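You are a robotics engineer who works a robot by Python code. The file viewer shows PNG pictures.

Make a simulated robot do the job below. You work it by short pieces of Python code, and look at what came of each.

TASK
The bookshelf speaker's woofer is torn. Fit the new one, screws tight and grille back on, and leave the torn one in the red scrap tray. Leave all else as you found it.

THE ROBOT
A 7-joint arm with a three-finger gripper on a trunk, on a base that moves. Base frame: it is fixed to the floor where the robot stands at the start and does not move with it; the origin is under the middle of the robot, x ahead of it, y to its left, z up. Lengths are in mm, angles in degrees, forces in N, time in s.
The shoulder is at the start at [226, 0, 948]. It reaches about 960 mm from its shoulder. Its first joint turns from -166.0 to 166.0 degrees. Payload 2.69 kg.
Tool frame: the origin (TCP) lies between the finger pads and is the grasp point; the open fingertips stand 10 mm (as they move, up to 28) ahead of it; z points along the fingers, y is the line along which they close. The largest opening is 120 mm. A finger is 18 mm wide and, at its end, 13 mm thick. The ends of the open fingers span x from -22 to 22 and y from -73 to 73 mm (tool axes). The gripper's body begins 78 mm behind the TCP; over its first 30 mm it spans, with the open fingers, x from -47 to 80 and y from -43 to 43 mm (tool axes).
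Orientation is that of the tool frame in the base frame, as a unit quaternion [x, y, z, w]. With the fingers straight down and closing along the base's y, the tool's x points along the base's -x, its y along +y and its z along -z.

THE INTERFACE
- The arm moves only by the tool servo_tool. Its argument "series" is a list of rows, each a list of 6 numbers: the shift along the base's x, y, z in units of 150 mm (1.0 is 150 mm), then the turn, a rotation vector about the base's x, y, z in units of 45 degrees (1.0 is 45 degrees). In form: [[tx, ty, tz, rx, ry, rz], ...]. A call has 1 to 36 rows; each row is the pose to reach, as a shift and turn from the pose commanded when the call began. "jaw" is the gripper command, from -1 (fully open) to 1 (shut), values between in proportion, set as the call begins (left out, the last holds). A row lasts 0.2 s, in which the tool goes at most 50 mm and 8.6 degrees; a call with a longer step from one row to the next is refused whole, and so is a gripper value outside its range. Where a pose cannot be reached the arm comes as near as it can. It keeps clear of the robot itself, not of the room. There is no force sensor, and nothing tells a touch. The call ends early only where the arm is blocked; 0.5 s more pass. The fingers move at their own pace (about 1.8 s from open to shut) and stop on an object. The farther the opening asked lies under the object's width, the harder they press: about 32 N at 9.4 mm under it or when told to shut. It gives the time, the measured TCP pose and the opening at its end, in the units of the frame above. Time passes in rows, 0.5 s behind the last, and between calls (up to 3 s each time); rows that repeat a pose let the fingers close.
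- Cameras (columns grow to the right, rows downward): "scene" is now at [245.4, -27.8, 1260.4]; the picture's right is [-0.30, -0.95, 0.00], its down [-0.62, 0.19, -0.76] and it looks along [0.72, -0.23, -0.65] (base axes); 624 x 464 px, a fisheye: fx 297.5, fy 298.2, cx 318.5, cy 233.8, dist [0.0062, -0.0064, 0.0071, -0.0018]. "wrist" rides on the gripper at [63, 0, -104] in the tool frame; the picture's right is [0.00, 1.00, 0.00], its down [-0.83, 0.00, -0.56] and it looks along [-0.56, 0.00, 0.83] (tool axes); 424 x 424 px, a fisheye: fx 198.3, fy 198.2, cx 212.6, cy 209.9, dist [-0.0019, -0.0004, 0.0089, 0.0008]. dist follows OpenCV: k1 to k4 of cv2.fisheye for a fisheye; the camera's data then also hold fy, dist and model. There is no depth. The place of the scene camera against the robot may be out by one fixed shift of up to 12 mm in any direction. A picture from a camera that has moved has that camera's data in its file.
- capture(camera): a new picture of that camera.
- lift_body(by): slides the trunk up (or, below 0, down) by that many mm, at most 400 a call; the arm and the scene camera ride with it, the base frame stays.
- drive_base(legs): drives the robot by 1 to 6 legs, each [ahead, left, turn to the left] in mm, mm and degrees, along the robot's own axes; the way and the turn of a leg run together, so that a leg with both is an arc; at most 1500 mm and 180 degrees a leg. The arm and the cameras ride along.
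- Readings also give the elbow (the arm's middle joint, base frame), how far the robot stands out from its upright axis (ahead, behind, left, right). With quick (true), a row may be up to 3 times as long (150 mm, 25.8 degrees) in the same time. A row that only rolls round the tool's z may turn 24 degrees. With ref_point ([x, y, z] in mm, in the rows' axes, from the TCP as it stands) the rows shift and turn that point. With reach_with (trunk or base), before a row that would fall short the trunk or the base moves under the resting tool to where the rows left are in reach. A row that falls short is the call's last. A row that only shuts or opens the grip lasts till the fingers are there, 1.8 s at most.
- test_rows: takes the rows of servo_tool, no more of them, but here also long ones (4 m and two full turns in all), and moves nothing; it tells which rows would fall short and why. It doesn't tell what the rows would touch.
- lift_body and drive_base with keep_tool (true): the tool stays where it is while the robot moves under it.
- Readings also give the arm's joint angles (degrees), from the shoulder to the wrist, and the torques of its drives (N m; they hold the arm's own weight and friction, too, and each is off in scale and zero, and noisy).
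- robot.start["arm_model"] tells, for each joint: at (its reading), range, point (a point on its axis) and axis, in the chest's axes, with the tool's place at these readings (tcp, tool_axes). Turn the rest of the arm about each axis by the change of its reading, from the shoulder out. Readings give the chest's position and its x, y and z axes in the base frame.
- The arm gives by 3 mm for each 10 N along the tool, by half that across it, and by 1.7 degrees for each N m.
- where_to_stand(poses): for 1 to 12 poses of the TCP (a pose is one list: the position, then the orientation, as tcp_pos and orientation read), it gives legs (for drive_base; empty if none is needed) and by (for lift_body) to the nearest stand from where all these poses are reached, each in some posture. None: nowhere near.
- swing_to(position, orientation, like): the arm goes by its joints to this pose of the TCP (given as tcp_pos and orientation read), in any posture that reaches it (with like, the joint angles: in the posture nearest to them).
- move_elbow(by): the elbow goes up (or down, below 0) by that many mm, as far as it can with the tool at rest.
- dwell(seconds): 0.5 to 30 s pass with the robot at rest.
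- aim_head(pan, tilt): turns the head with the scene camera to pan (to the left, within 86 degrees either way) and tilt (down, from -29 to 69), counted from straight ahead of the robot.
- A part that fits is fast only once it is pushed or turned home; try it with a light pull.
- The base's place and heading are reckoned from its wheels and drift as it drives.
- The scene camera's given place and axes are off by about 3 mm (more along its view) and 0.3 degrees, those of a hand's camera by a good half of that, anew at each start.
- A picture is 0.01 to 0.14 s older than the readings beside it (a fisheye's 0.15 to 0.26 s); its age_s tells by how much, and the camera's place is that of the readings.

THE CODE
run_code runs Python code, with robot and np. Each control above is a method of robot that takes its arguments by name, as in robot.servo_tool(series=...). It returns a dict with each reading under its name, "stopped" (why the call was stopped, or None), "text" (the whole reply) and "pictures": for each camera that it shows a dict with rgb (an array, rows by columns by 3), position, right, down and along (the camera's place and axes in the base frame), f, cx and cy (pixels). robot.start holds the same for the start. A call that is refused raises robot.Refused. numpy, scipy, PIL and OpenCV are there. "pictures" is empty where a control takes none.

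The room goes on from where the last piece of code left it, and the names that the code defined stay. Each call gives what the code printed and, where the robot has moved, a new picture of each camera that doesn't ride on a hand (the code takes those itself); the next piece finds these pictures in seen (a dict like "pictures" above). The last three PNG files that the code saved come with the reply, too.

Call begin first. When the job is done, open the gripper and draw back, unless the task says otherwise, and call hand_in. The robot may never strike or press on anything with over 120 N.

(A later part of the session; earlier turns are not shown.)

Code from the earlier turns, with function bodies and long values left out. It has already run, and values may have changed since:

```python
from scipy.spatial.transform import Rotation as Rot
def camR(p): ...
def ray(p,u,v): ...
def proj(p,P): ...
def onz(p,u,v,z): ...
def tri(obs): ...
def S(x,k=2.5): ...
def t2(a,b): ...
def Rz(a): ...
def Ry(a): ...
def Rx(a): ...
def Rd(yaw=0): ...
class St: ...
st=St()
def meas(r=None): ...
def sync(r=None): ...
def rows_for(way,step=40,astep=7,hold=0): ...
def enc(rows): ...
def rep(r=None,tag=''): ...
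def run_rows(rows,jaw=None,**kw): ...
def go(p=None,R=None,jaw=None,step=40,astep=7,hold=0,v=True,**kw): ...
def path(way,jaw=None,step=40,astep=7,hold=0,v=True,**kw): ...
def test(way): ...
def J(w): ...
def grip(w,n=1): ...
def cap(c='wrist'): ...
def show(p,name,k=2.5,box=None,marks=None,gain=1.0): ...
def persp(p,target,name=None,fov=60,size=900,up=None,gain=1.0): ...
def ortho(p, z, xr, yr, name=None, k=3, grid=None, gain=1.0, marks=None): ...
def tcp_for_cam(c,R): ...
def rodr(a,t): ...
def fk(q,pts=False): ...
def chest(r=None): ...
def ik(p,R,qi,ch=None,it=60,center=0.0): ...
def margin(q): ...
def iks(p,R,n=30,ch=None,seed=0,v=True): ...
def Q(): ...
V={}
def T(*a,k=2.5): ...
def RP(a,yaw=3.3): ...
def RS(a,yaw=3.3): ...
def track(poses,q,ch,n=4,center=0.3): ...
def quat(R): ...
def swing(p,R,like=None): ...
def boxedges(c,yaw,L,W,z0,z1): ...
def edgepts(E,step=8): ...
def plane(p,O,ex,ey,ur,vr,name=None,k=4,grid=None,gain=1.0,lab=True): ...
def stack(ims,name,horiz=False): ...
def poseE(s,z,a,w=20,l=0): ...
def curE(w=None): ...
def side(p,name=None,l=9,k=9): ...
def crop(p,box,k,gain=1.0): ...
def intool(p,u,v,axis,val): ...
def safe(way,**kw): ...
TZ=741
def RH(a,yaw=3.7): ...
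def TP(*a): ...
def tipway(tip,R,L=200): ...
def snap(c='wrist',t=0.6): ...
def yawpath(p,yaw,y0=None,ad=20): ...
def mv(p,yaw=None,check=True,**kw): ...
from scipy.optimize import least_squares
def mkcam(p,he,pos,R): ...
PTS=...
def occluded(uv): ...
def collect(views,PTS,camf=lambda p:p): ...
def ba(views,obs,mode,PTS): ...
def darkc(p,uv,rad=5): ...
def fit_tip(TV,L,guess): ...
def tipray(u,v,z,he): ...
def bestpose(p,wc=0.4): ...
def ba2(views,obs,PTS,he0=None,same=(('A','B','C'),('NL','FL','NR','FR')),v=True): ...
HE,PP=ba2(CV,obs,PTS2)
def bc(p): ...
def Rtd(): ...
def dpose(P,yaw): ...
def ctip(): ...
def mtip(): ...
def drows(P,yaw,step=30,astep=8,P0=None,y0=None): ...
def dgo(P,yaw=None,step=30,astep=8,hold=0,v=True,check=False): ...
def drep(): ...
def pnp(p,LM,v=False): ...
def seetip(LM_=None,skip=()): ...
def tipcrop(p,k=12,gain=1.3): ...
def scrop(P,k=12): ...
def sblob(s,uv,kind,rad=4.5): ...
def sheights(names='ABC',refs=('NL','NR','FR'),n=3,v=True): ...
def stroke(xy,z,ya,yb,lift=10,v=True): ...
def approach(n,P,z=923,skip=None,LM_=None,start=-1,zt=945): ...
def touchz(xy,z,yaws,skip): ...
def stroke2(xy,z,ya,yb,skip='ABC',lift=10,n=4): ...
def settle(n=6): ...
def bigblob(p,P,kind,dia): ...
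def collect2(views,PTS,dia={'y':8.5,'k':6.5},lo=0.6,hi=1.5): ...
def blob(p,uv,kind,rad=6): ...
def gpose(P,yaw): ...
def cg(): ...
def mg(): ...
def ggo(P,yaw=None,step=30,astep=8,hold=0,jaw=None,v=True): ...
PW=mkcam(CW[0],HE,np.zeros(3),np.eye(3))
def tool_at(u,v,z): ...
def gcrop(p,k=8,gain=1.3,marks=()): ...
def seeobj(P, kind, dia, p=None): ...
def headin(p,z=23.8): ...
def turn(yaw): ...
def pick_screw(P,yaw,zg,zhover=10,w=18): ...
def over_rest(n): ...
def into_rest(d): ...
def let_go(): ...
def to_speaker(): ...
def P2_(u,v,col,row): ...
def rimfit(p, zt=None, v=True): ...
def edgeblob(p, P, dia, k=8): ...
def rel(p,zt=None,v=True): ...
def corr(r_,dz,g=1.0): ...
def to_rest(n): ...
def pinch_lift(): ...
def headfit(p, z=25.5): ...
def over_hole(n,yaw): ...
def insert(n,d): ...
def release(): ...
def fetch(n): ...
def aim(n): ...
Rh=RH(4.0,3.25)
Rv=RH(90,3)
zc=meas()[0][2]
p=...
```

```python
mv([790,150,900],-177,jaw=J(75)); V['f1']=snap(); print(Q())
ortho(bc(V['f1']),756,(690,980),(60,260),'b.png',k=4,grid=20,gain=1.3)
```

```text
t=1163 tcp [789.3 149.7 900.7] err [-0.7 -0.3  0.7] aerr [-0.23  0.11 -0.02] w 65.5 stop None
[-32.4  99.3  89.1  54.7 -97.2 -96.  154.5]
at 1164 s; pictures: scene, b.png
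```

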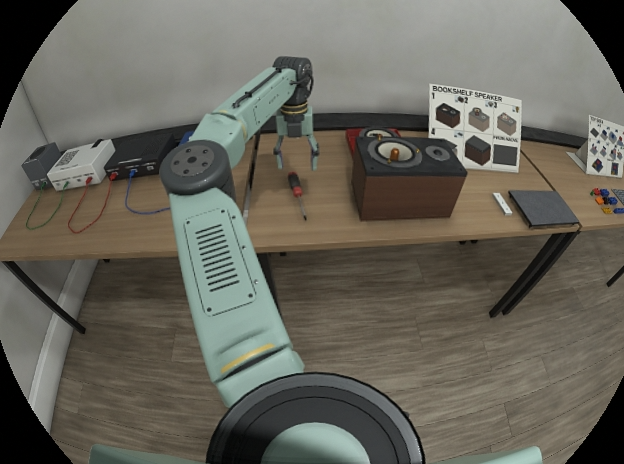

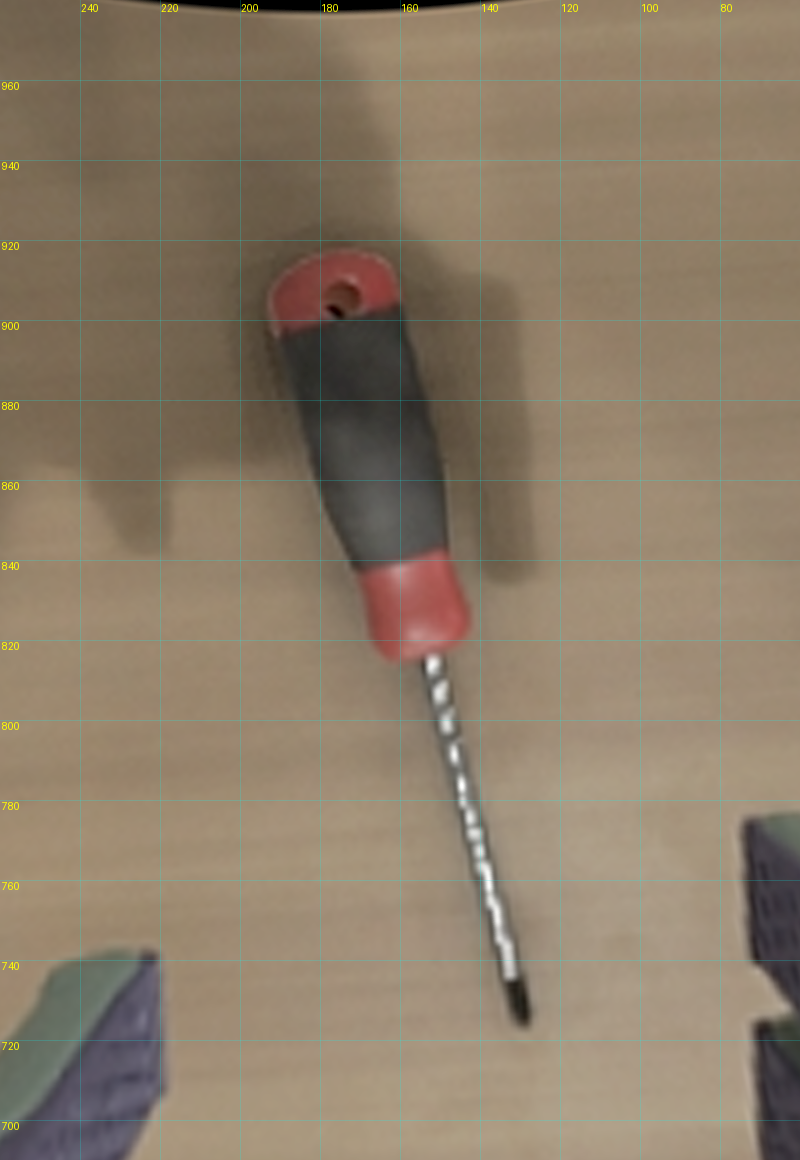

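```python
mv([770,150,900],13.7,v=False)
r=robot.drive_base(legs=[[100,0,0]]); sync(r)
mv([873,167,840],13.7,jaw=J(56)); V['f2']=snap(); print(Q())
ortho(bc(V['f2']),756,(760,940),(100,240),'b.png',k=5,grid=10,gain=1.3,marks=[[873.3,166.8]])
```

```text
t=1173 tcp [872.6 168.4 839.6] err [-0.4  1.4 -0.4] aerr [-0.11 -0.01 -0.15] w 56.3 stop None
[ -37.3  100.    99.2   62.5 -103.3  -86.6  -37.1]
at 1174 s; pictures: scene, b.png
```

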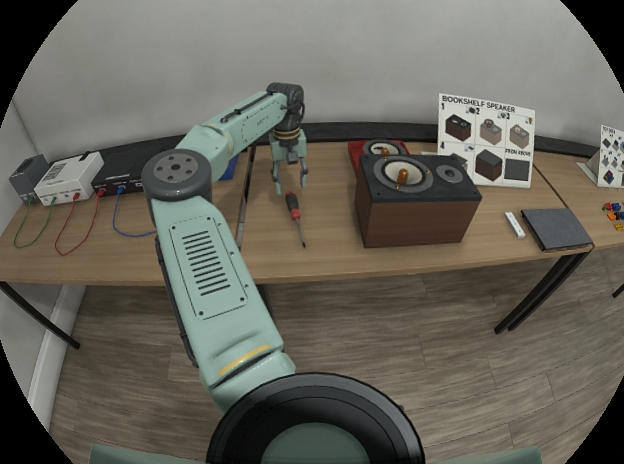

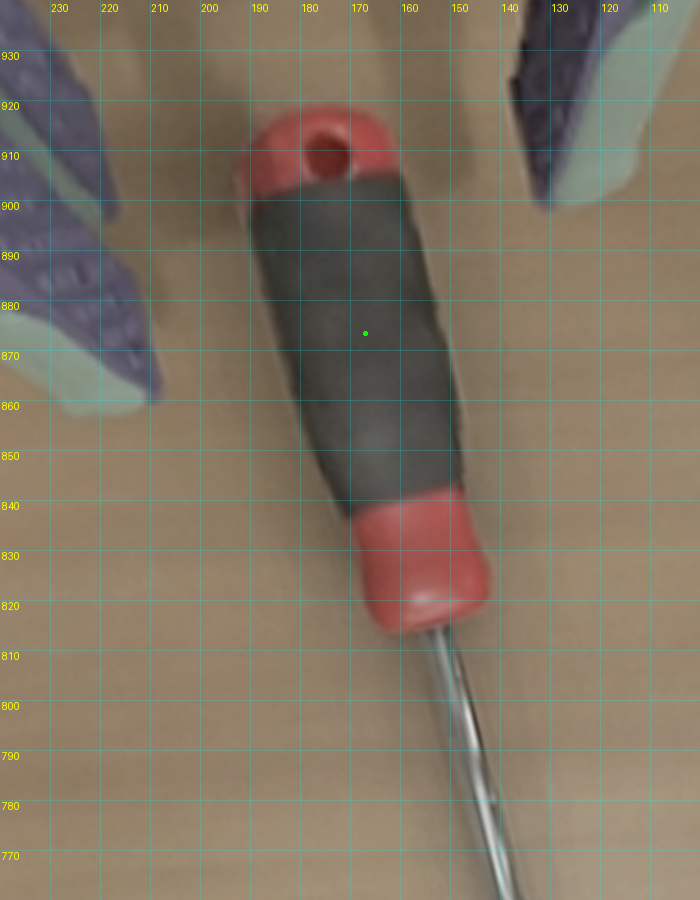

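```python
go([873.5,167.2,790],step=20,v=False); go([873.5,167.2,772.5],step=8,hold=1)
go(jaw=J(38),hold=2,v=False); go(jaw=1,hold=4)
go(st.cp+[0,0,20],step=6,v=False); go([860,160,870],v=False)
mv([760,120,870],13.7,v=False); mv([760,120,870],-176.3,v=False)
r=robot.drive_base(legs=[[-100,0,0]]); sync(r)
mv([660,120,830],-176.3); V['f3']=snap(); print(Q())
p=V['f3']; 
stack([ortho(bc(p),TZ,(580,760),(20,220),k=4,grid=10,gain=1.3),plane(p and bc(p),bestpose(p)[0]+bestpose(p)[1]@[0,0,13],bestpose(p)[1][:,1],bestpose(p)[1][:,0],(-40,40),(-70,110),k=4,grid=10,gain=1.3)],'b.png',True)
```

```text
t=1176 tcp [873.2 169.4 771.7] err [-0.3  2.2 -0.8] aerr [ 0.   -0.   -0.15] w 56.3 stop None
 t=1179 tcp [873.2 169.3 771.8] err [-0.3  2.1 -0.7] aerr [ 0.   -0.   -0.15] w 33.9 stop None
 t=1192 tcp [660.8 118.9 830.8] err [ 0.8 -1.1  0.8] aerr [ 0.   -0.11 -0.15] w 33.9 stop None
[-50.9  92.8  88.   96.2 -92.9 -91.6 131.4]
at 1193 s; pictures: scene, b.png
```

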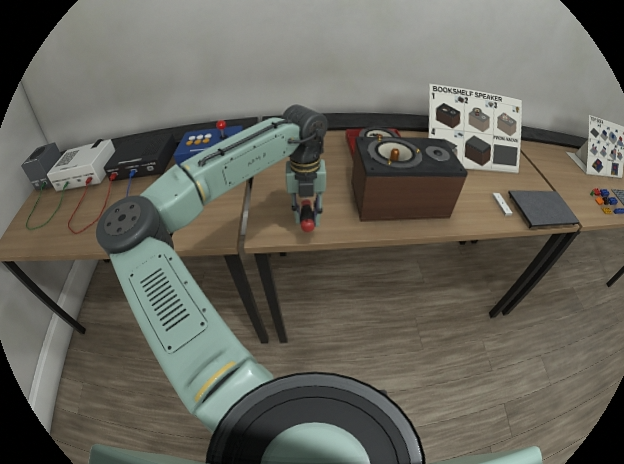

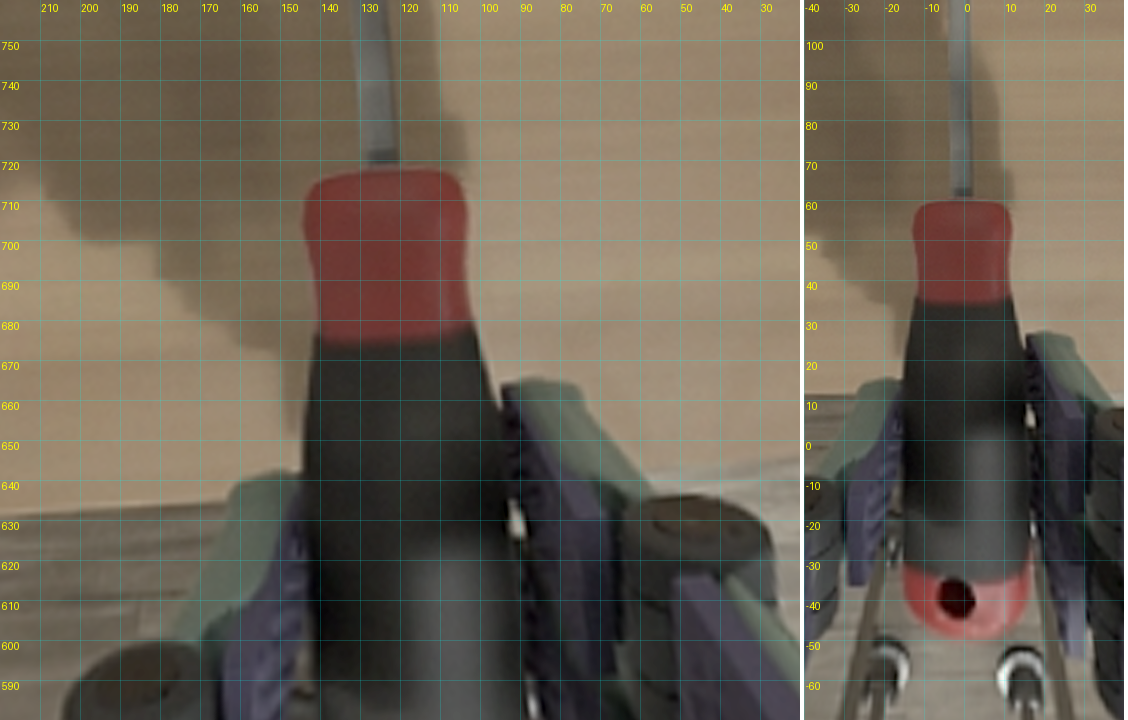

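```python
go([635.5,120,785],step=15,v=False)
go([635.5,120,772],step=4,hold=2); print(st.r['joint torques'])
go(jaw=J(39),hold=4); a=snap(); go(jaw=J(56),hold=2,v=False)
go([640,120,800],step=10,v=False); go([655,120,850],step=15); V['r7']=snap()
ortho(bc(V['r7']),756,(570,830),(20,220),'b.png',k=4,grid=10,gain=1.3)
```

```text
t=1196 tcp [636.1 120.2 771.8] err [ 0.6  0.2 -0.2] aerr [ 0.   -0.11 -0.15] w 33.9 stop None
[0.55, 21.91, -7.94, 2.8, -0.16, 0.14, -0.02]
 t=1197 tcp [636.  120.2 771.4] err [ 0.5  0.2 -0.6] aerr [ 0.   -0.11 -0.15] w 39.4 stop None
 t=1201 tcp [653.9 120.7 849.3] err [-1.1  0.7 -0.7] aerr [ 0.   -0.11 -0.15] w 56.5 stop None
at 1202 s; pictures: scene, b.png
```

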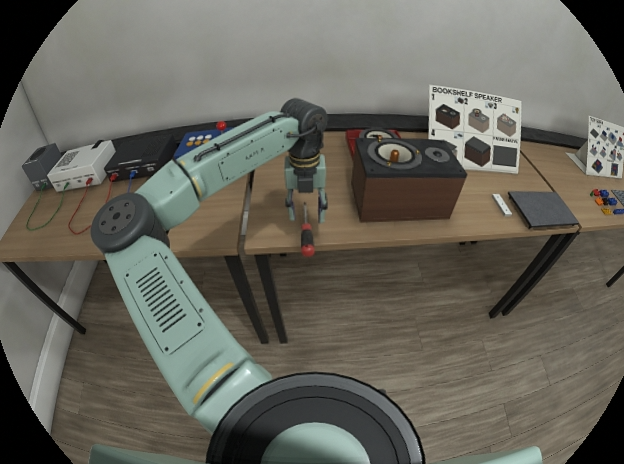

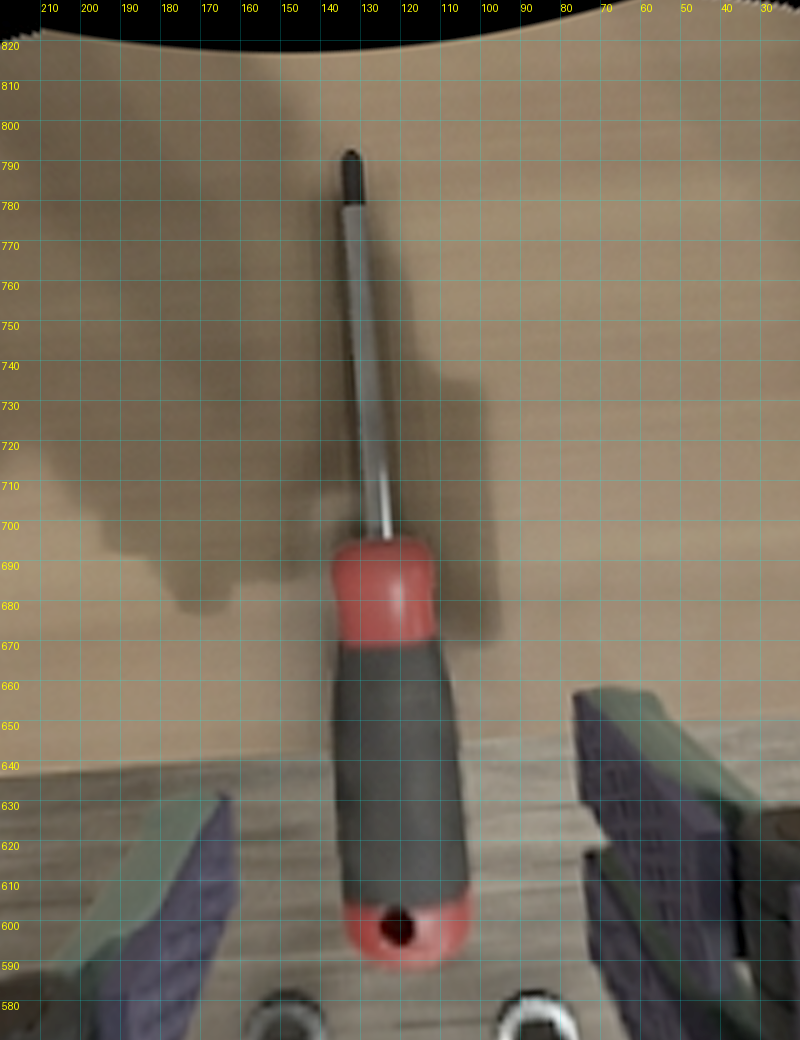

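```python
Rh=RH(4.0,4.0)
ok=safe([([680,119,860],RH(60,3)),([690,120,850],RH(30,3)),([660,120,830],Rh),([603,119.2,800],Rh)])
go([604,119.2,775],Rh,jaw=J(46),step=10,v=False)
go([606.5,119.4,757.8],Rh,step=5,hold=2); print(st.r['joint torques'])
V['r9']=snap()
go(jaw=J(37),hold=2,v=False); go(jaw=1,hold=4); V['r10']=snap()
go(st.cp+[0,0,15],step=5,hold=1); V['r11']=snap()
stack([crop(V[n],(130,100,300,310),3.5,1.3) for n in ['r9','r10','r11']],'c.png',True)
```

```text
t=1205 tcp [602.3 117.  800.2] err [-0.7 -2.2  0.2] aerr [ 0.22 -0.18 -0.2 ] w 56.5 stop None
 t=1208 tcp [606.7 120.1 759.7] err [0.2 0.7 1.9] aerr [ 0.21  0.06 -0.36] w 46.4 stop None
[0.66, 12.96, -5.85, 11.04, 1.45, -0.25, 0.04]
 t=1211 tcp [606.6 120.2 759.9] err [0.1 0.8 2.1] aerr [ 0.21 -0.02 -0.2 ] w 33.9 stop None
 t=1212 tcp [606.  118.9 772.5] err [-0.5 -0.5 -0.3] aerr [ 0.28  0.23 -0.28] w 33.9 stop None
at 1213 s; pictures: scene, c.png
```

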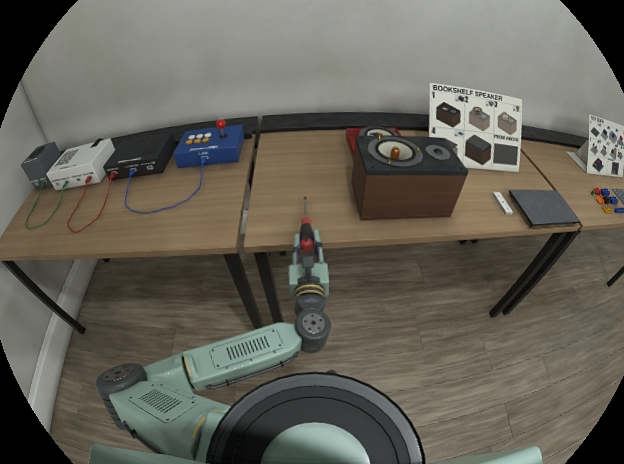

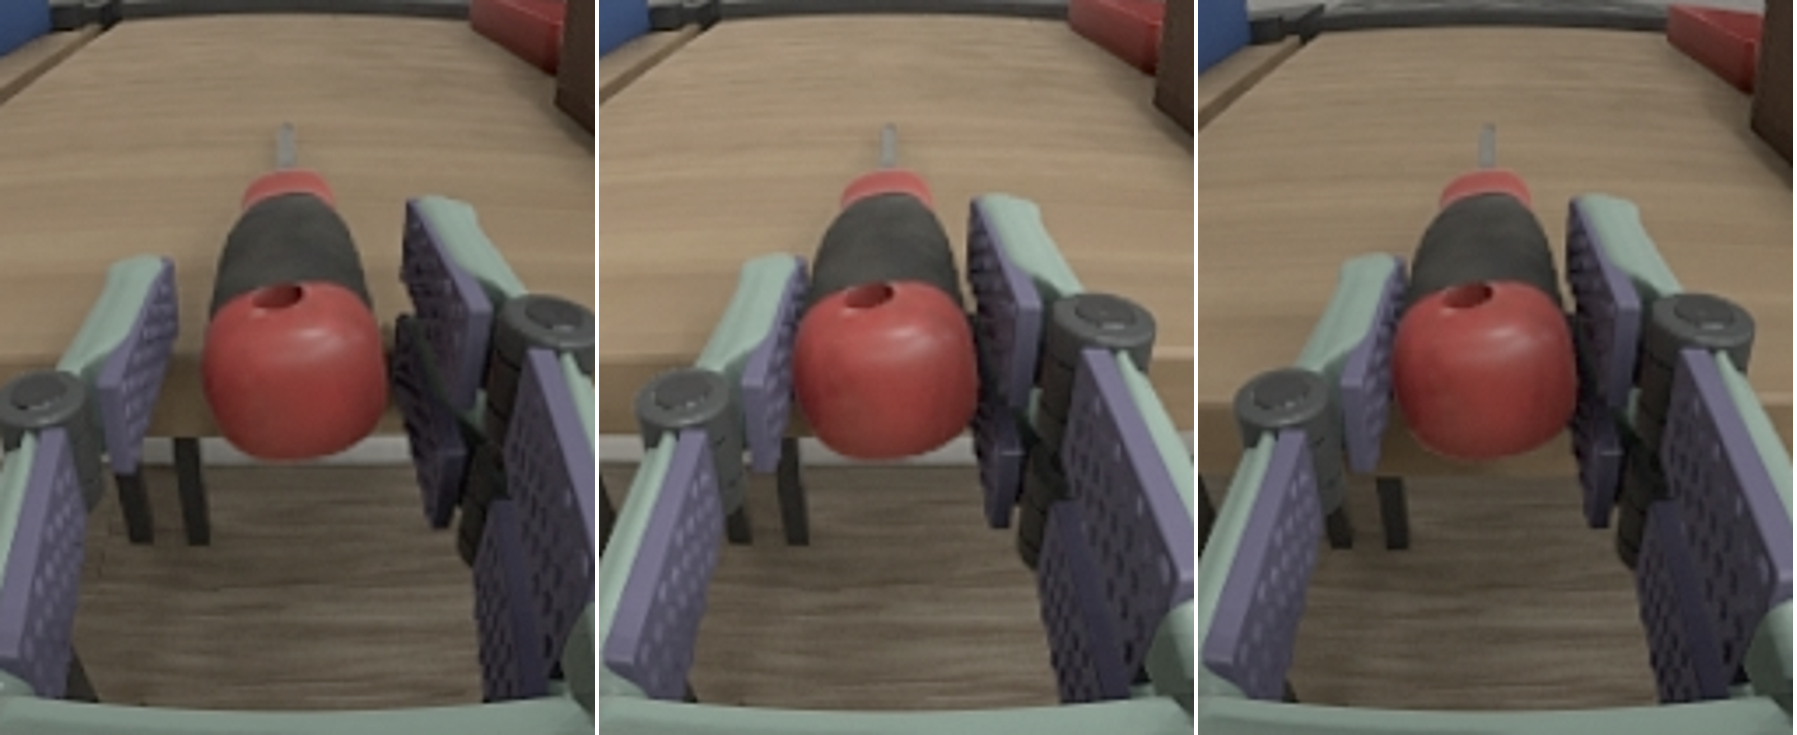

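```python
ok=safe([([640,120,830],Rh),([680,120,900],RH(30,3)),([720,122,980],RH(60,3)),([730,130,1000],RH(90,3))],step=25,astep=5); st.yaw=-177
Rv=RH(90,3)
go([720,130,945],Rv,step=15,hold=1,v=False)
for z in [937,934,931,928,925]:
    go([720,130,z],Rv,step=3,hold=1,v=False); p=snap(); zz=bestpose(p,0)[0][2]; print(z,zz.round(1),st.r['joint torques'][1])
    if zz-z>3: break
L=zz-741; print('L',L)
V['r12']=p
ok=safe([([720,130,990],Rv),([640,110,1070],Rd(-135)),([520,100,1138],Rd(-90))],step=30); st.yaw=-90
if ok:
    r=robot.drive_base(legs=[[268,-310,0]]); sync(r); print(r['text'])
    go([800,-230,1135]); settle(4)
    V['k2']=snap(); ortho(bc(V['k2']),917,(700,920),(-330,-20),'b.png',k=4,grid=20,gain=1.3)
```

```text
t=1218 tcp [ 730.1  130.6 1000.6] err [0.1 0.6 0.6] aerr [ 0.11  0.12 -0.25] w 33.9 stop None
937 937.2 26.5
934 934.3 26.44
931 932.2 24.71
928 932.2 21.52
L 191.23735011723488
 t=1228 tcp [ 520.7  101.  1138.5] err [0.7 1.  0.5] aerr [0.24 0.08 0.08] w 33.9 stop None
time_s: 1230.9
tcp_pos: [788.3, -209.1, 1138.4]
orientation: [0.707, 0.708, 0.001, -0.002]
grip_width: 33.9
joint angles: [-61.8, 120.7, 60.0, 98.9, -127.4, -110.5, 37.9]
joint torques: [0.37, 16.06, -6.59, -4.34, -0.34, 0.11, 0.08]
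elbow: [564.6, 33.8, 1229.5]
trunk travel left (down, up): [-607.0, 6.0]
robot x, y, heading: [167.2, -221.3, 0.3]
stands out: [669.0, 306.0, 323.0, 306.0]
chest position: [297.2, -218.3, 1030.3]
chest axes: [[1.0, 0.0073, 0.0001], [-0.0073, 1.0, -0.0002], [-0.0001, 0.0002, 1.0]]
head pan, tilt: [0.0, 47.9]
 t=1232 tcp [ 798.9 -228.7 1135.2] err [-1.1  1.3  0.2] aerr [0.08 0.08 0.  ] w 33.9 stop None
offset [-0.66  0.78 -0.1 ] [0.33 0.43 0.5 ] [-0.05  0.04 -0.01]
at 1238 s; pictures: scene, b.png
```

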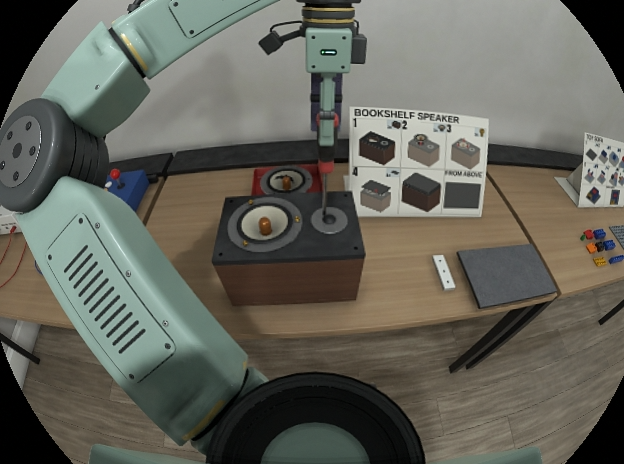

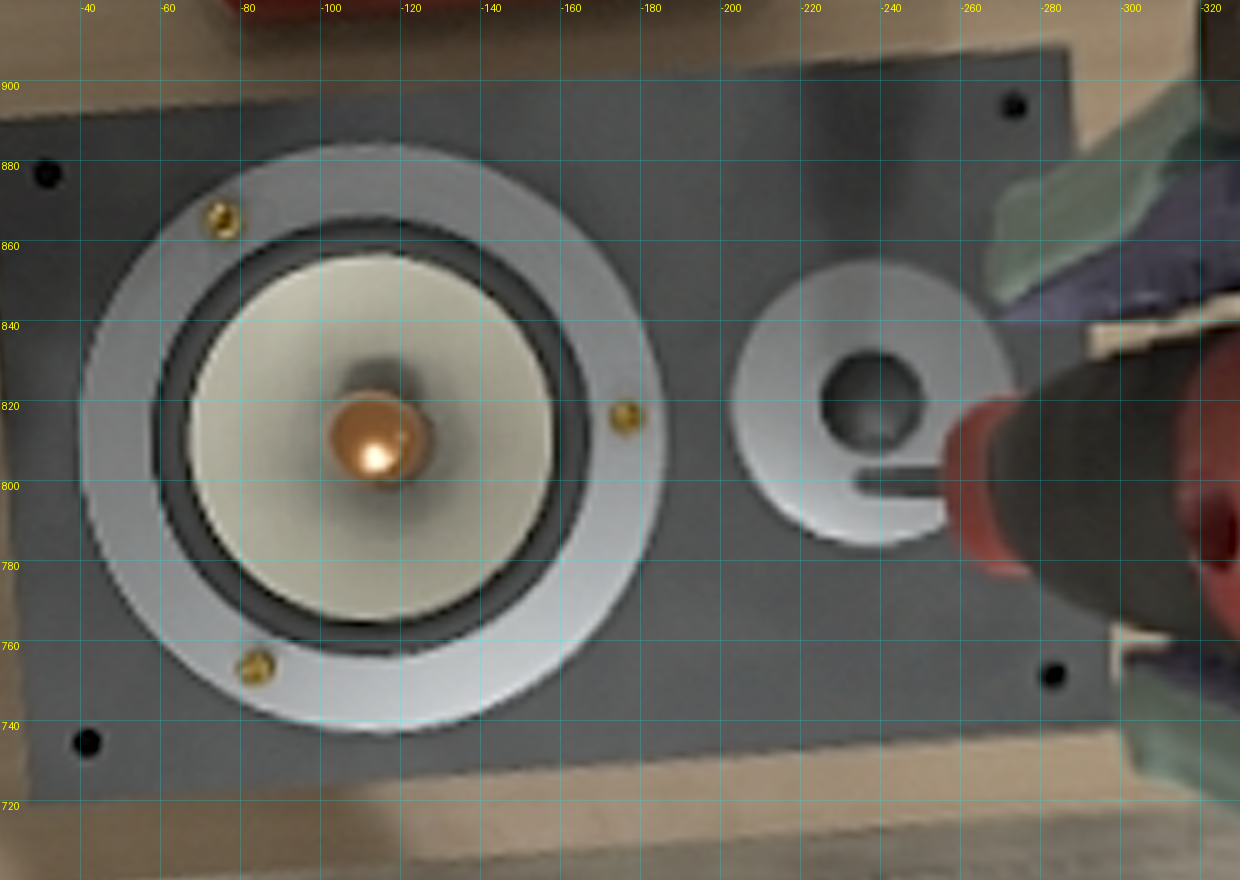

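```python
CY=[V['k2']]
for p_,y_ in [([750,-150,1133],-140),([720,-150,1133],-190),([780,-200,1133],-40),([870,-150,1133],10),([830,-80,1133],60),([810,-40,1133],100)]:
    if mv(p_,y_,v=False): CY.append(snap())
PT7={'A':([753,-84,919],'y'),'B':([865,-76,919],'y'),'C':([816,-176.5,919],'y'),'NL':([733,-38.5,910],'k'),'FL':([878.5,-29,910],'k'),'NR':([750,-286,910],'k'),'FR':([895.5,-276,910],'k')}
o7=collect(CY,PT7,bc); print(len(o7)); _,P7=ba2(CY,o7,PT7,HE)
TV=[]
mv([680,-10,1130],100,v=False)
for y_ in [100,40,-20,-80,-140,-200]:
    mv([680,-10,1130],y_,v=False,astep=15); w=snap(); s=cap('scene'); s['w']=w; s['yaw']=y_; TV.append(s)
uv=proj(TV[0],[680,-10,1130-L]); u0,v0=int(uv[0]),int(uv[1])
txy=fit_tip(TV,L,(u0-2,v0-5))
stack([stack([crop(s,(u0-20,v0-40,u0+20,v0+15),6) for s in TV],None,True),stack([crop(s['w'],(200,124,227,154),9) for s in TV],None,True)],'b.png')
print([(z,proj(PW,[txy[0],txy[1],z])) for z in (L-3,)])
```

```text
39
rms px 0.06 he [ 1.18  1.17  0.11 -0.09  0.06  0.01] sd [0.01 0.01 0.01 0.01 0.01 0.01]
   A [752.86 -83.02 916.  ] [0.34 0.44 2.02]
   B [865.12 -74.98 916.01] [0.52 0.48 2.04]
   C [ 815.87 -176.16  915.94] [0.28 0.32 2.03]
   NL [732.24 -37.09 906.5 ] [0.47 0.74 2.24]
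   FL [879.22 -26.59 906.45] [0.64 0.81 2.25]
   NR [ 750.04 -286.78  906.5 ] [0.44 1.03 2.26]
   FR [ 896.63 -276.56  906.43] [0.77 0.97 2.26]
NOT MOVED: would fall short: row 1, 2, 3 (row 1: the arm would meet the robot's body; short by 14.0 mm and 0.0 degrees; another posture of the arm reaches the last pose; with reach_with the robot looks for a place from which the rows are in reach)
NOT MOVED: would fall short: row 1, 2, 3 (row 1: the arm would meet the robot's body; short by 14.0 mm and 0.0 degrees; another posture of the arm reaches the last pose; with reach_with the robot looks for a place from which the rows are in reach)
NOT MOVED: would fall short: row 1, 2, 3, 4 (row 1: the arm would meet the robot's body; short by 3.0 mm and 1.0 degrees; another posture of the arm reaches the last pose; with reach_with the robot looks for a place from which the rows are in reach)
NOT MOVED: would fall short: row 3, 4 (row 3: the arm would meet the robot's body; short by 19.0 mm and 17.0 degrees; another posture of the arm reaches the last pose; with reach_with the robot looks for a place from which the rows are in reach)
NOT MOVED: would fall short: row 4 (row 4: the arm would meet the robot's body; short by 13.0 mm and 18.0 degrees; another posture of the arm reaches the last pose; with reach_with the robot looks for a place from which the rows are in reach)
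NOT MOVED: would fall short: row 5, 6 (row 5: the arm would meet the robot's body; short by 5.0 mm and 10.0 degrees; another posture of the arm reaches the last pose; with reach_with the robot looks for a place from which the rows are in reach)
NOT MOVED: would fall short: row 5 (row 5: the arm would meet the robot's body; short by 2.0 mm and 3.0 degrees; another posture of the arm reaches the last pose; with reach_with the robot looks for a place from which the rows are in reach)
scene fit [ 29.8   75.9  -67.36  23.01] res [ 1.17  3.72  0.24  4.06 -0.43 -7.37 -0.25  3.8  -1.69  3.48  0.96 -7.69]
[(np.float64(188.23735011723488), array([263.63, 119.03]))]
at 1260 s; pictures: scene, b.png
```

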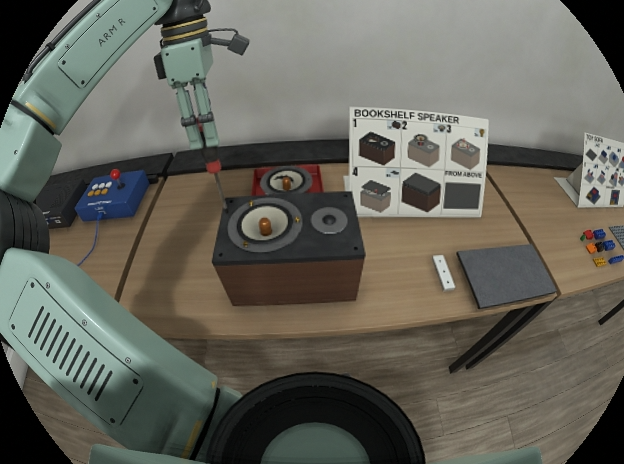

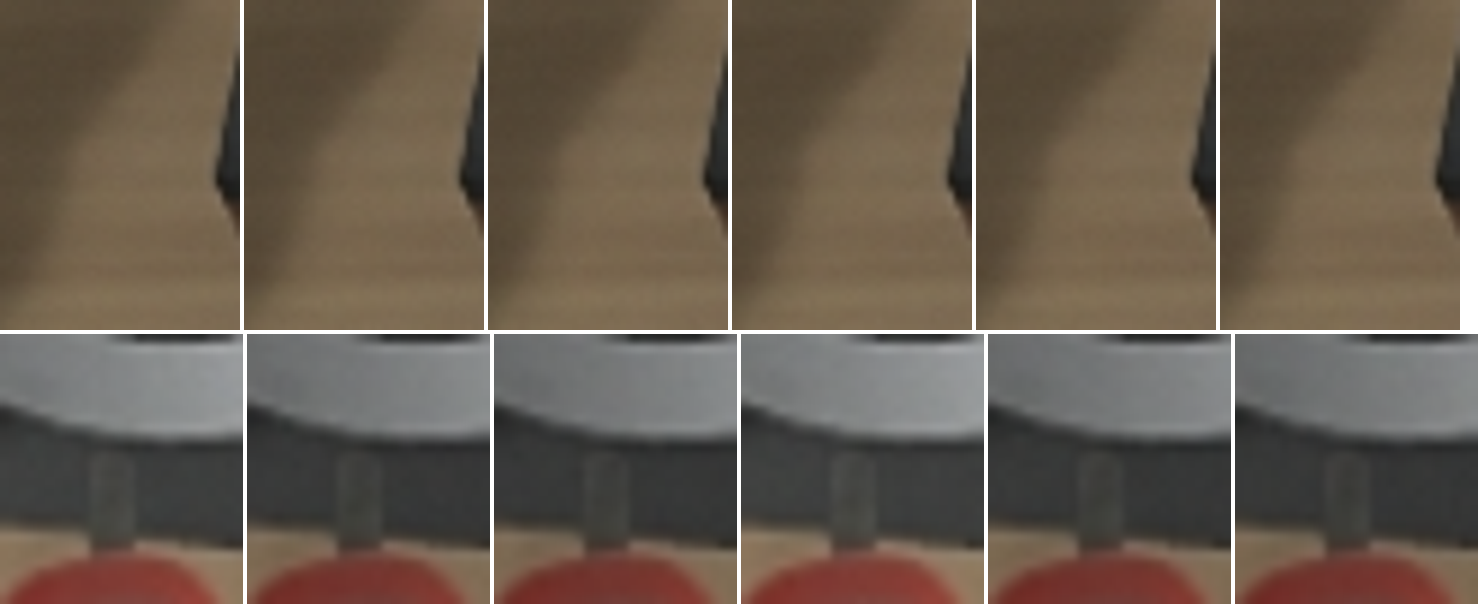

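```python
def fitmodel(views,obs,M):
    c=np.mean([M[n] for n in 'ABC'],0); base=[bestpose(p) for p in views]; nv=len(views)
    def place(x): return {n:np.r_[(Rz(x[2])@(M[n]-c))[:2]+c[:2]+x[:2],M[n][2]] for n in M}
    def f(x):
        P=place(x); D=x[3:].reshape(-1,6); cams=[mkcam(p,HE,base[i][0]+D[i,:3],Rot.from_rotvec(np.radians(D[i,3:])).as_matrix()@base[i][1]) for i,p in enumerate(views)]
        return np.r_[np.ravel([proj(cams[o[0]],P[o[1]])-o[2:4] for o in obs])/0.15,(D[:,:3]/0.5).ravel(),(D[:,3:]/0.09).ravel()]
    s=least_squares(f,np.zeros(3+6*nv)); print('shift',s.x[:3],'rms px %.2f'%(np.sqrt((s.fun[:2*len(obs)]**2).mean())*0.15)); return place(s.x)
M0={n:PP[n].copy() for n in PP}
for n in 'ABC': M0[n][2]=918.8
P8=fitmodel(CY,o7,M0); print(P8)
mv([760,50,1133],100,v=False); mv([730,50,1070],100,v=False)
TV=[]
for y_ in [100,40,-20,-80,-140,-190]:
    assert mv([730,50,1070],y_,v=False,astep=15); w=snap(); s=cap('scene'); s['w']=w; s['yaw']=y_; TV.append(s)
uv=proj(TV[0],[730,50,1070-L]); u0,v0=int(uv[0]),int(uv[1])
txy=fit_tip(TV,L,(u0-2,v0-5))
stack([stack([crop(s,(u0-20,v0-40,u0+20,v0+15),6) for s in TV],None,True),stack([crop(s['w'],(200,124,227,154),9) for s in TV],None,True)],'b.png')
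print(proj(PW,[txy[0],txy[1],L-3]))
```

```text
shift [0.03 6.42 0.33] rms px 0.08
{'A': array([753.17, -83.41, 918.8 ]), 'B': array([864.5 , -75.58, 918.8 ]), 'C': array([ 815.67, -175.96,  918.8 ]), 'NL': array([732.78, -38.07, 909.98]), 'FL': array([878.14, -27.79, 910.01]), 'NR': array([ 750.39, -285.01,  910.06]), 'FR': array([ 895.62, -275.08,  909.95])}
NOT MOVED: would fall short: row 1, 2 (row 1: the arm would meet the robot's body; short by 23.0 mm and 0.0 degrees; another posture of the arm reaches the last pose; with reach_with the robot looks for a place from which the rows are in reach)
scene fit [ 0.21  0.12 -1.47 -4.32] res [-0.19  0.06  0.13 -0.2  -0.02  0.07 -0.02  0.33  0.03 -0.55  0.07  0.3 ]
[211.7  136.35]
at 1271 s; pictures: scene, b.png
```

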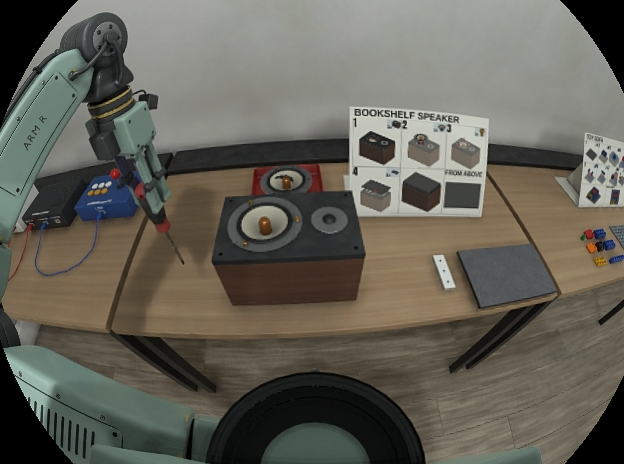

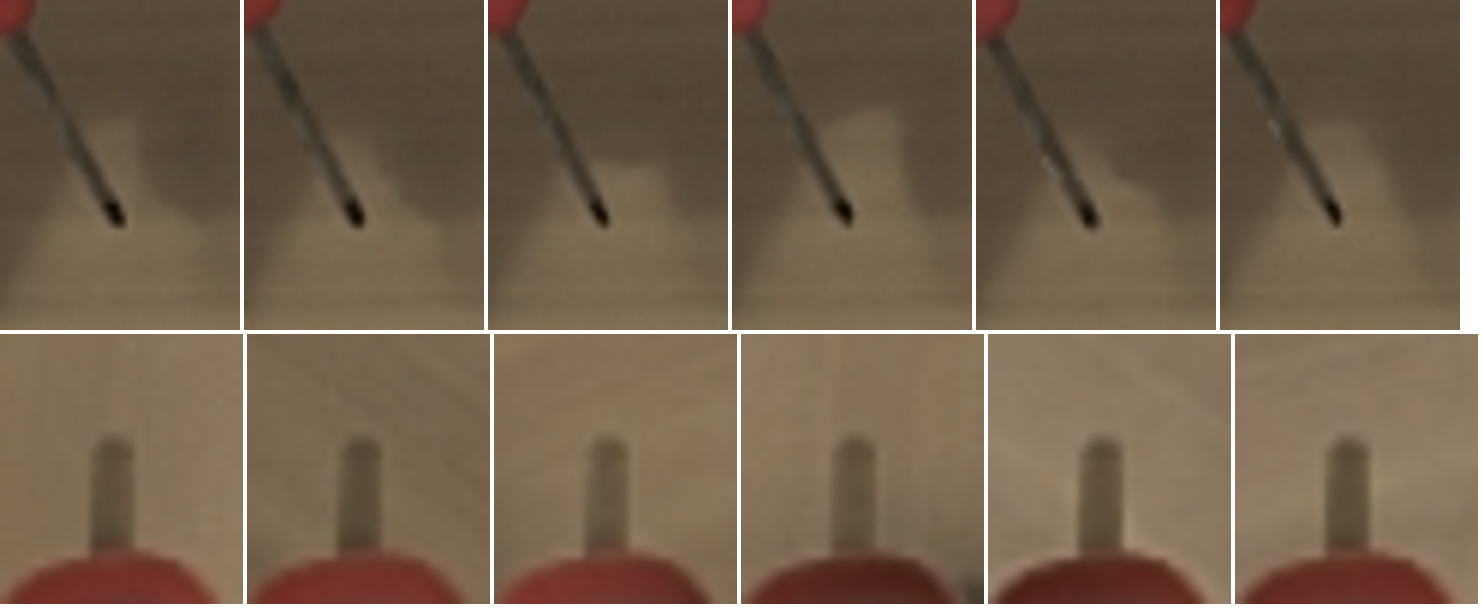

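```python
TIP=np.array([0.0,0.6,191.2])
LM={n:(P8[n].copy(),PTS[n][1]) for n in P8}; PP=dict(P8)
for n in 'ABC': PP[n]=np.r_[P8[n][:2],915.4]
assert mv([800,30,1100],-100,v=False)
assert mv([820,10,1129],-100,v=False)
assert mv([820,-100,1129],-100,v=False)
rep()
def chk():
    e=meas()[0]-st.cp
    assert np.abs(e).max()<3.5,('off',e)
def approach(n,z=927):
    P=P8[n]
    dgo([*ctip()[:2],937],v=False); chk()
    dgo(ctip(),-60,astep=20,v=False)
    assert dgo([P[0],P[1],937],v=False,check=True); chk()
    c=Q()[6]+st.yaw; ya,yb=c-160,c+160
    dgo(ctip(),yb,astep=20,v=False)
    dgo([P[0],P[1],z+3],step=8,v=False); dgo([P[0],P[1],z],step=3,hold=1,v=False)
    p=seetip(skip='ABC'); corr=np.array(P[:2])-p['tip'][:2]
    print('yaw range',ya,yb,'corr',corr,Q())
    return np.array(P[:2])+np.clip(corr,-1.5,1.5)*0.6,ya,yb,p
def tipz():
    p=snap(t=0.5); pos,R,used=pnp(p,{k:v for k,v in LM.items() if k not in 'ABC'}); return (pos+R@TIP)[2],p
def tq7(): return st.r['joint torques'][6]
def dyaw(): return np.degrees(Rot.from_matrix(meas()[1]@st.cR.T).as_rotvec()[2])
def cw(xy,z,y0,y1,dstep=80,lim=0.28,ims=None):
    # clockwise from y0 down to y1, stopping at a torque rise
    log=[]; y=y0
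    while y>y1+1e-6:
        y=max(y1,y-dstep); dgo([*xy,z],y,astep=12,v=False); t=tq7()
        if dstep>=40:
            zz,p=tipz(); log.append('%.0f:%.2f z%.1f'%(y,t,zz))
            if ims is not None: ims.append(tipcrop(p,6))
        else: log.append('%.0f:%.2f'%(y,t))
        if abs(t-0.05)>lim: print(' '.join(log),'<< torque'); return y,True
    print(' '.join(log)); return y,False
def reseat(xy,z,y):
    dgo([*xy,927.5],step=4,v=False); dgo([*xy,927.5],y,astep=20,v=False); dgo([*xy,z+5],step=4,v=False); dgo([*xy,z],step=2,hold=1,v=False)
xyC,ya,yb,p=approach('C'); ims=[tipcrop(p,6)]
dgo([*xyC,915.5],step=2,hold=1); zz,p=tipz(); print('z',zz); ims.append(tipcrop(p,6))
cw(xyC,915,yb,ya,ims=ims)
stack(ims,'b.png',True)
```

```text
t=1277 tcp [ 819.7 -101.4 1127.7] err [-0.3 -1.4 -1.3] aerr [ 0.18  0.15 -0.07] w 33.9 stop None
seen tip [ 815.91 -175.57  927.04] minus cmd [0.24 0.4  0.04] ['NR', 'FR']
yaw range -205.2 114.8 corr [-0.24 -0.4 ] [ -65.4  123.1   66.9   96.7 -127.  -105.2 -157.8]
t=1285 cmd [ 815.53 -176.2   915.5 ] yaw 115 dtip [ 0.67 -0.09  5.7 ] dz 5.7 dyaw 0.1 w 33.9 q7 -158 tq2 12.9 tq7 0.13
z 919.3651650927769
35:0.07 z919.9 -45:0.12 z918.3 -125:0.11 z917.7 -205:0.10 z918.2
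at 1295 s; pictures: scene, b.png
```

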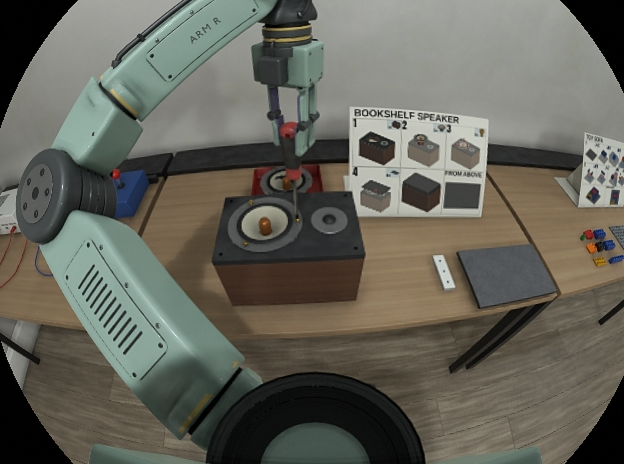

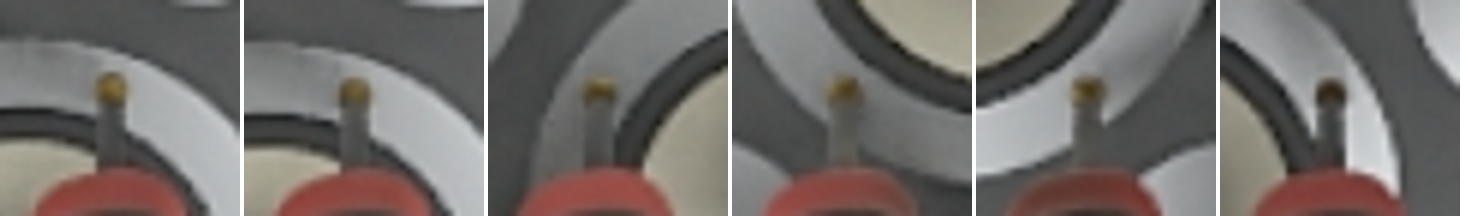

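```python
print(xyC,ya,yb,Q())
reseat(xyC,915,yb); print('seated z',tipz()[0], tq7())
ims=[]
y,hit=cw(xyC,915,yb,ya,dstep=80,ims=ims)
stack(ims,'a.png') if False else None
```

```text
[ 815.53 -176.2 ] -205.2 114.8 [ -58.8  110.7   58.7   98.  -117.4 -115.7  154.2]
seated z 918.7105461757249 0.12
35:0.10 z919.1 -45:0.07 z917.9 -125:0.07 z917.3 -205:0.10 z917.8
(ims, name, horiz=False)
at 1312 s; pictures: scene
```

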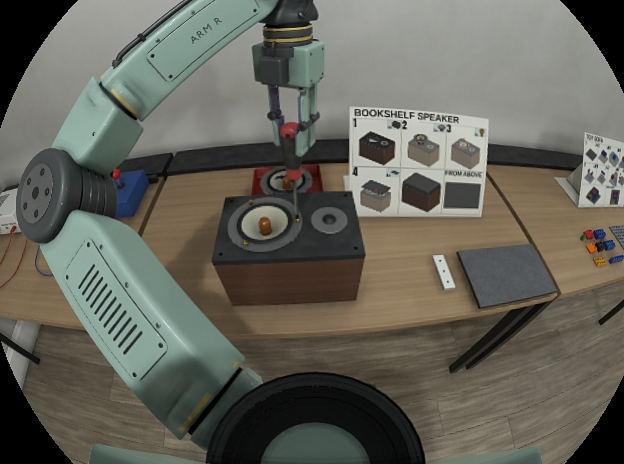

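```python
reseat(xyC,914.5,yb); print('seated z',tipz()[0], tq7())
y,hit=cw(xyC,914.5,yb,ya,dstep=40,ims=ims)
dgo([*xyC,940],step=6,v=False)
sheights()
stack(ims[:4],'a.png',True)
stack([scrop(PP[k]) for k in 'ABC'],'b.png',True)
```

```text
seated z 918.1450153845689 0.11
75:0.10 z917.9 35:0.09 z918.5 -5:0.03 z917.3 -45:0.08 z917.0 -85:0.09 z916.9 -125:0.09 z916.8 -165:0.08 z917.3 -205:0.15 z916.9
heights {'A': np.float64(3.3), 'B': np.float64(2.6), 'C': np.float64(1.1)} d [-1.23 -4.19]
at 1334 s; pictures: scene, a.png, b.png
```

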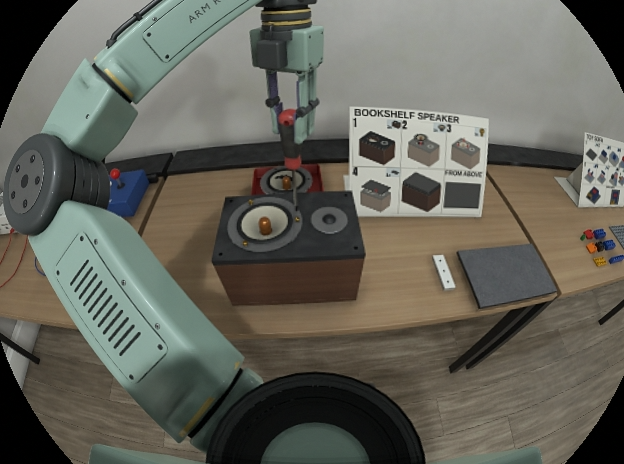

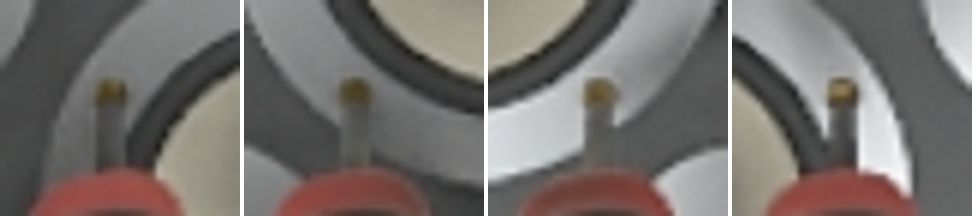

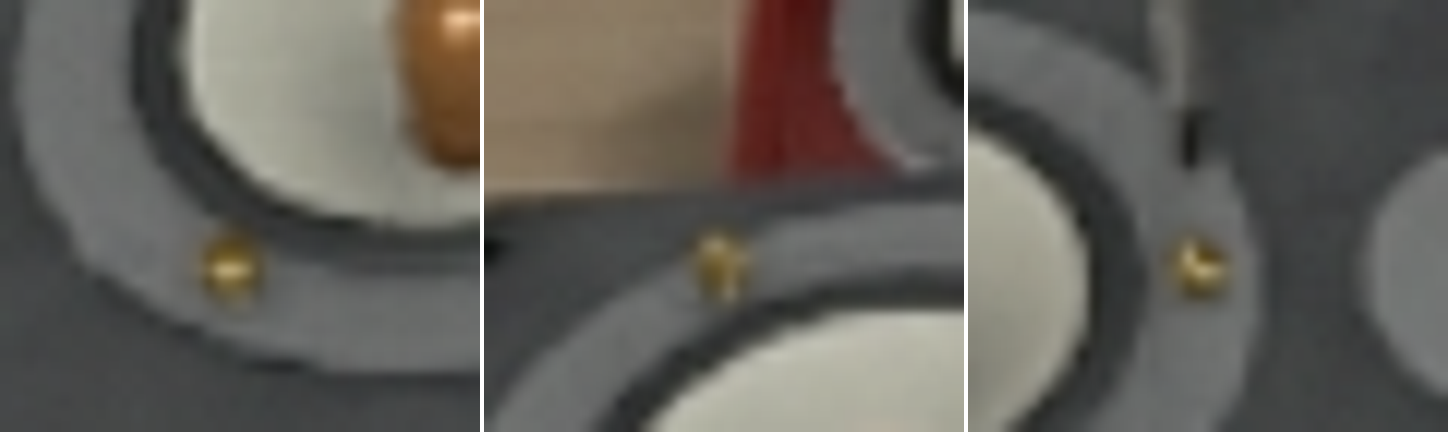

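```python
reseat(xyC,913.5,yb); print('seated z',tipz()[0], tq7())
y,hit=cw(xyC,913.5,yb,ya,dstep=10)
print(y,hit,tipz()[0],dyaw())
```

```text
seated z 917.4762029794953 0.01
105:0.07 95:0.10 85:0.13 75:0.04 65:0.06 55:0.10 45:0.09 35:0.11 25:0.06 15:0.05 5:0.10 -5:0.11 -15:0.03 -25:0.11 -35:0.14 -45:0.05 -55:0.15 -65:0.13 -75:0.18 -85:0.05 -95:0.16 -105:-0.01 -115:0.05 -125:0.03 -135:0.13 -145:0.05 -155:0.09 -165:0.19 -175:0.12 -185:0.01 -195:0.14 -205:0.09
-205.2 False 916.2779817281679 0.12985317282341058
at 1361 s; pictures: scene
```

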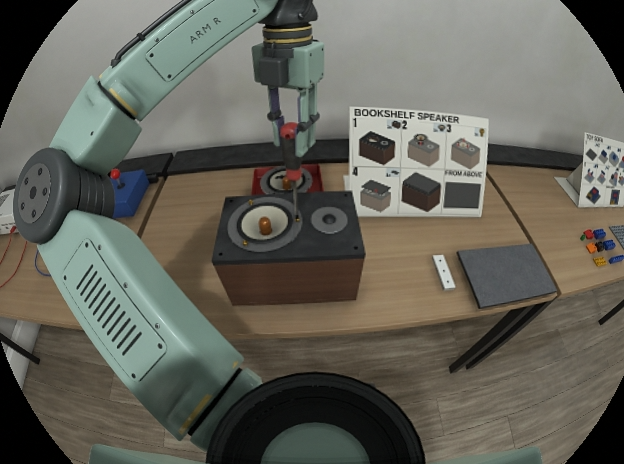

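```python
reseat(xyC,911.5,yb); print('seated z',tipz()[0], tq7())
y,hit=cw(xyC,911.5,yb,ya,dstep=8,lim=0.25)
print(y,hit,tipz()[0],dyaw())
```

```text
seated z 916.3256692572988 0.04
107:0.11 99:0.13 91:-0.01 83:0.16 75:0.11 67:0.09 59:0.04 51:0.01 43:0.08 35:0.07 27:0.07 19:0.07 11:0.11 3:0.10 -5:0.08 -13:-0.01 -21:0.04 -29:0.13 -37:0.11 -45:-0.03 -53:0.03 -61:0.13 -69:0.14 -77:0.11 -85:0.15 -93:0.19 -101:0.11 -109:0.09 -117:0.09 -125:0.05 -133:0.06 -141:0.08 -149:0.10 -157:0.08 -165:-0.07 -173:0.04 -181:0.09 -189:0.10 -197:0.14 -205:0.06
-205.2 False 915.4027794425695 -0.09380625360917583
at 1392 s; pictures: scene
```

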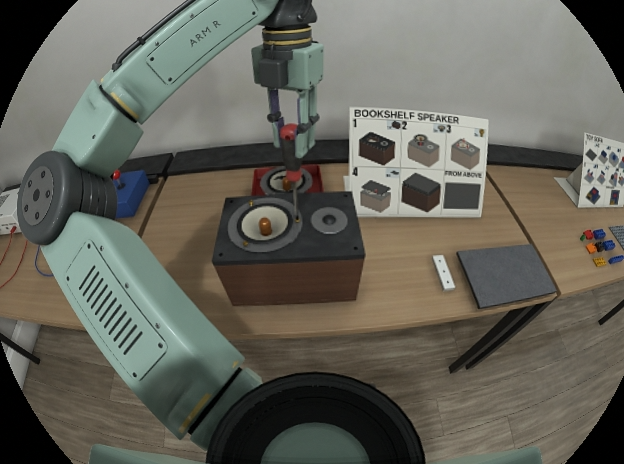

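```python
reseat(xyC,909.5,yb); print('seated z',tipz()[0], tq7())
y,hit=cw(xyC,909.5,yb,ya,dstep=8,lim=0.25)
print(y,hit,tipz()[0],dyaw())
```

```text
seated z 915.8146535299855 0.07
107:0.10 99:0.10 91:0.07 83:0.04 75:0.12 67:0.10 59:0.16 51:0.06 43:0.07 35:0.04 27:0.16 19:0.05 11:0.09 3:0.11 -5:0.08 -13:0.11 -21:0.03 -29:0.11 -37:0.14 -45:0.17 -53:0.20 -61:0.23 -69:0.10 -77:0.17 -85:0.17 -93:0.18 -101:0.33 << torque
-101.2 True 914.0039915668026 0.3270170840947992
at 1417 s; pictures: scene
```

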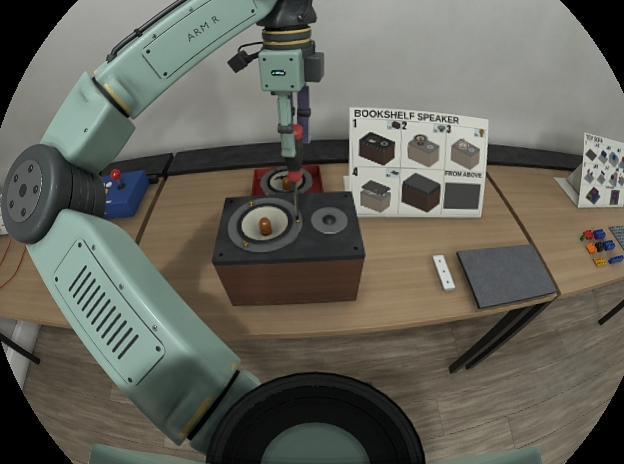

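```python
def tqa(n=4):
    T_=[tq7()]
    for i in range(n-1):
        st.r=robot.dwell(seconds=0.5); T_.append(tq7())
    return np.mean(T_)
print('rest',tqa(6))
def cwf(xy,z,y1,dstep=4,lim=0.5,n=3):
    y=st.yaw; log=[]
    while y>y1+1e-6:
        y=max(y1,y-dstep); dgo([*xy,z],y,astep=12,v=False); t=tqa(n)
        log.append('%.0f:%.2f'%(y,t))
        if t>lim: print(' '.join(log),'<< torque'); return y,True
    print(' '.join(log)); return y,False
y,hit=cwf(xyC,909.0,-141,dstep=4,lim=0.45)
zz,p=tipz(); print(y,hit,zz,dyaw(),st.r['grip_width']); 
p_=p; tipcrop(p).save('a.png'); show(p,'b.png') if 'show' in globals() else None
```

```text
rest 0.11333333333333334
-105:0.26 -109:0.15 -113:0.25 -117:0.22 -121:0.26 -125:0.31 -129:0.26 -133:0.30 -137:0.28 -141:0.29
-141 False 915.5527040545933 0.3690492293300859 33.9
at 1436 s; pictures: scene, a.png, b.png
```

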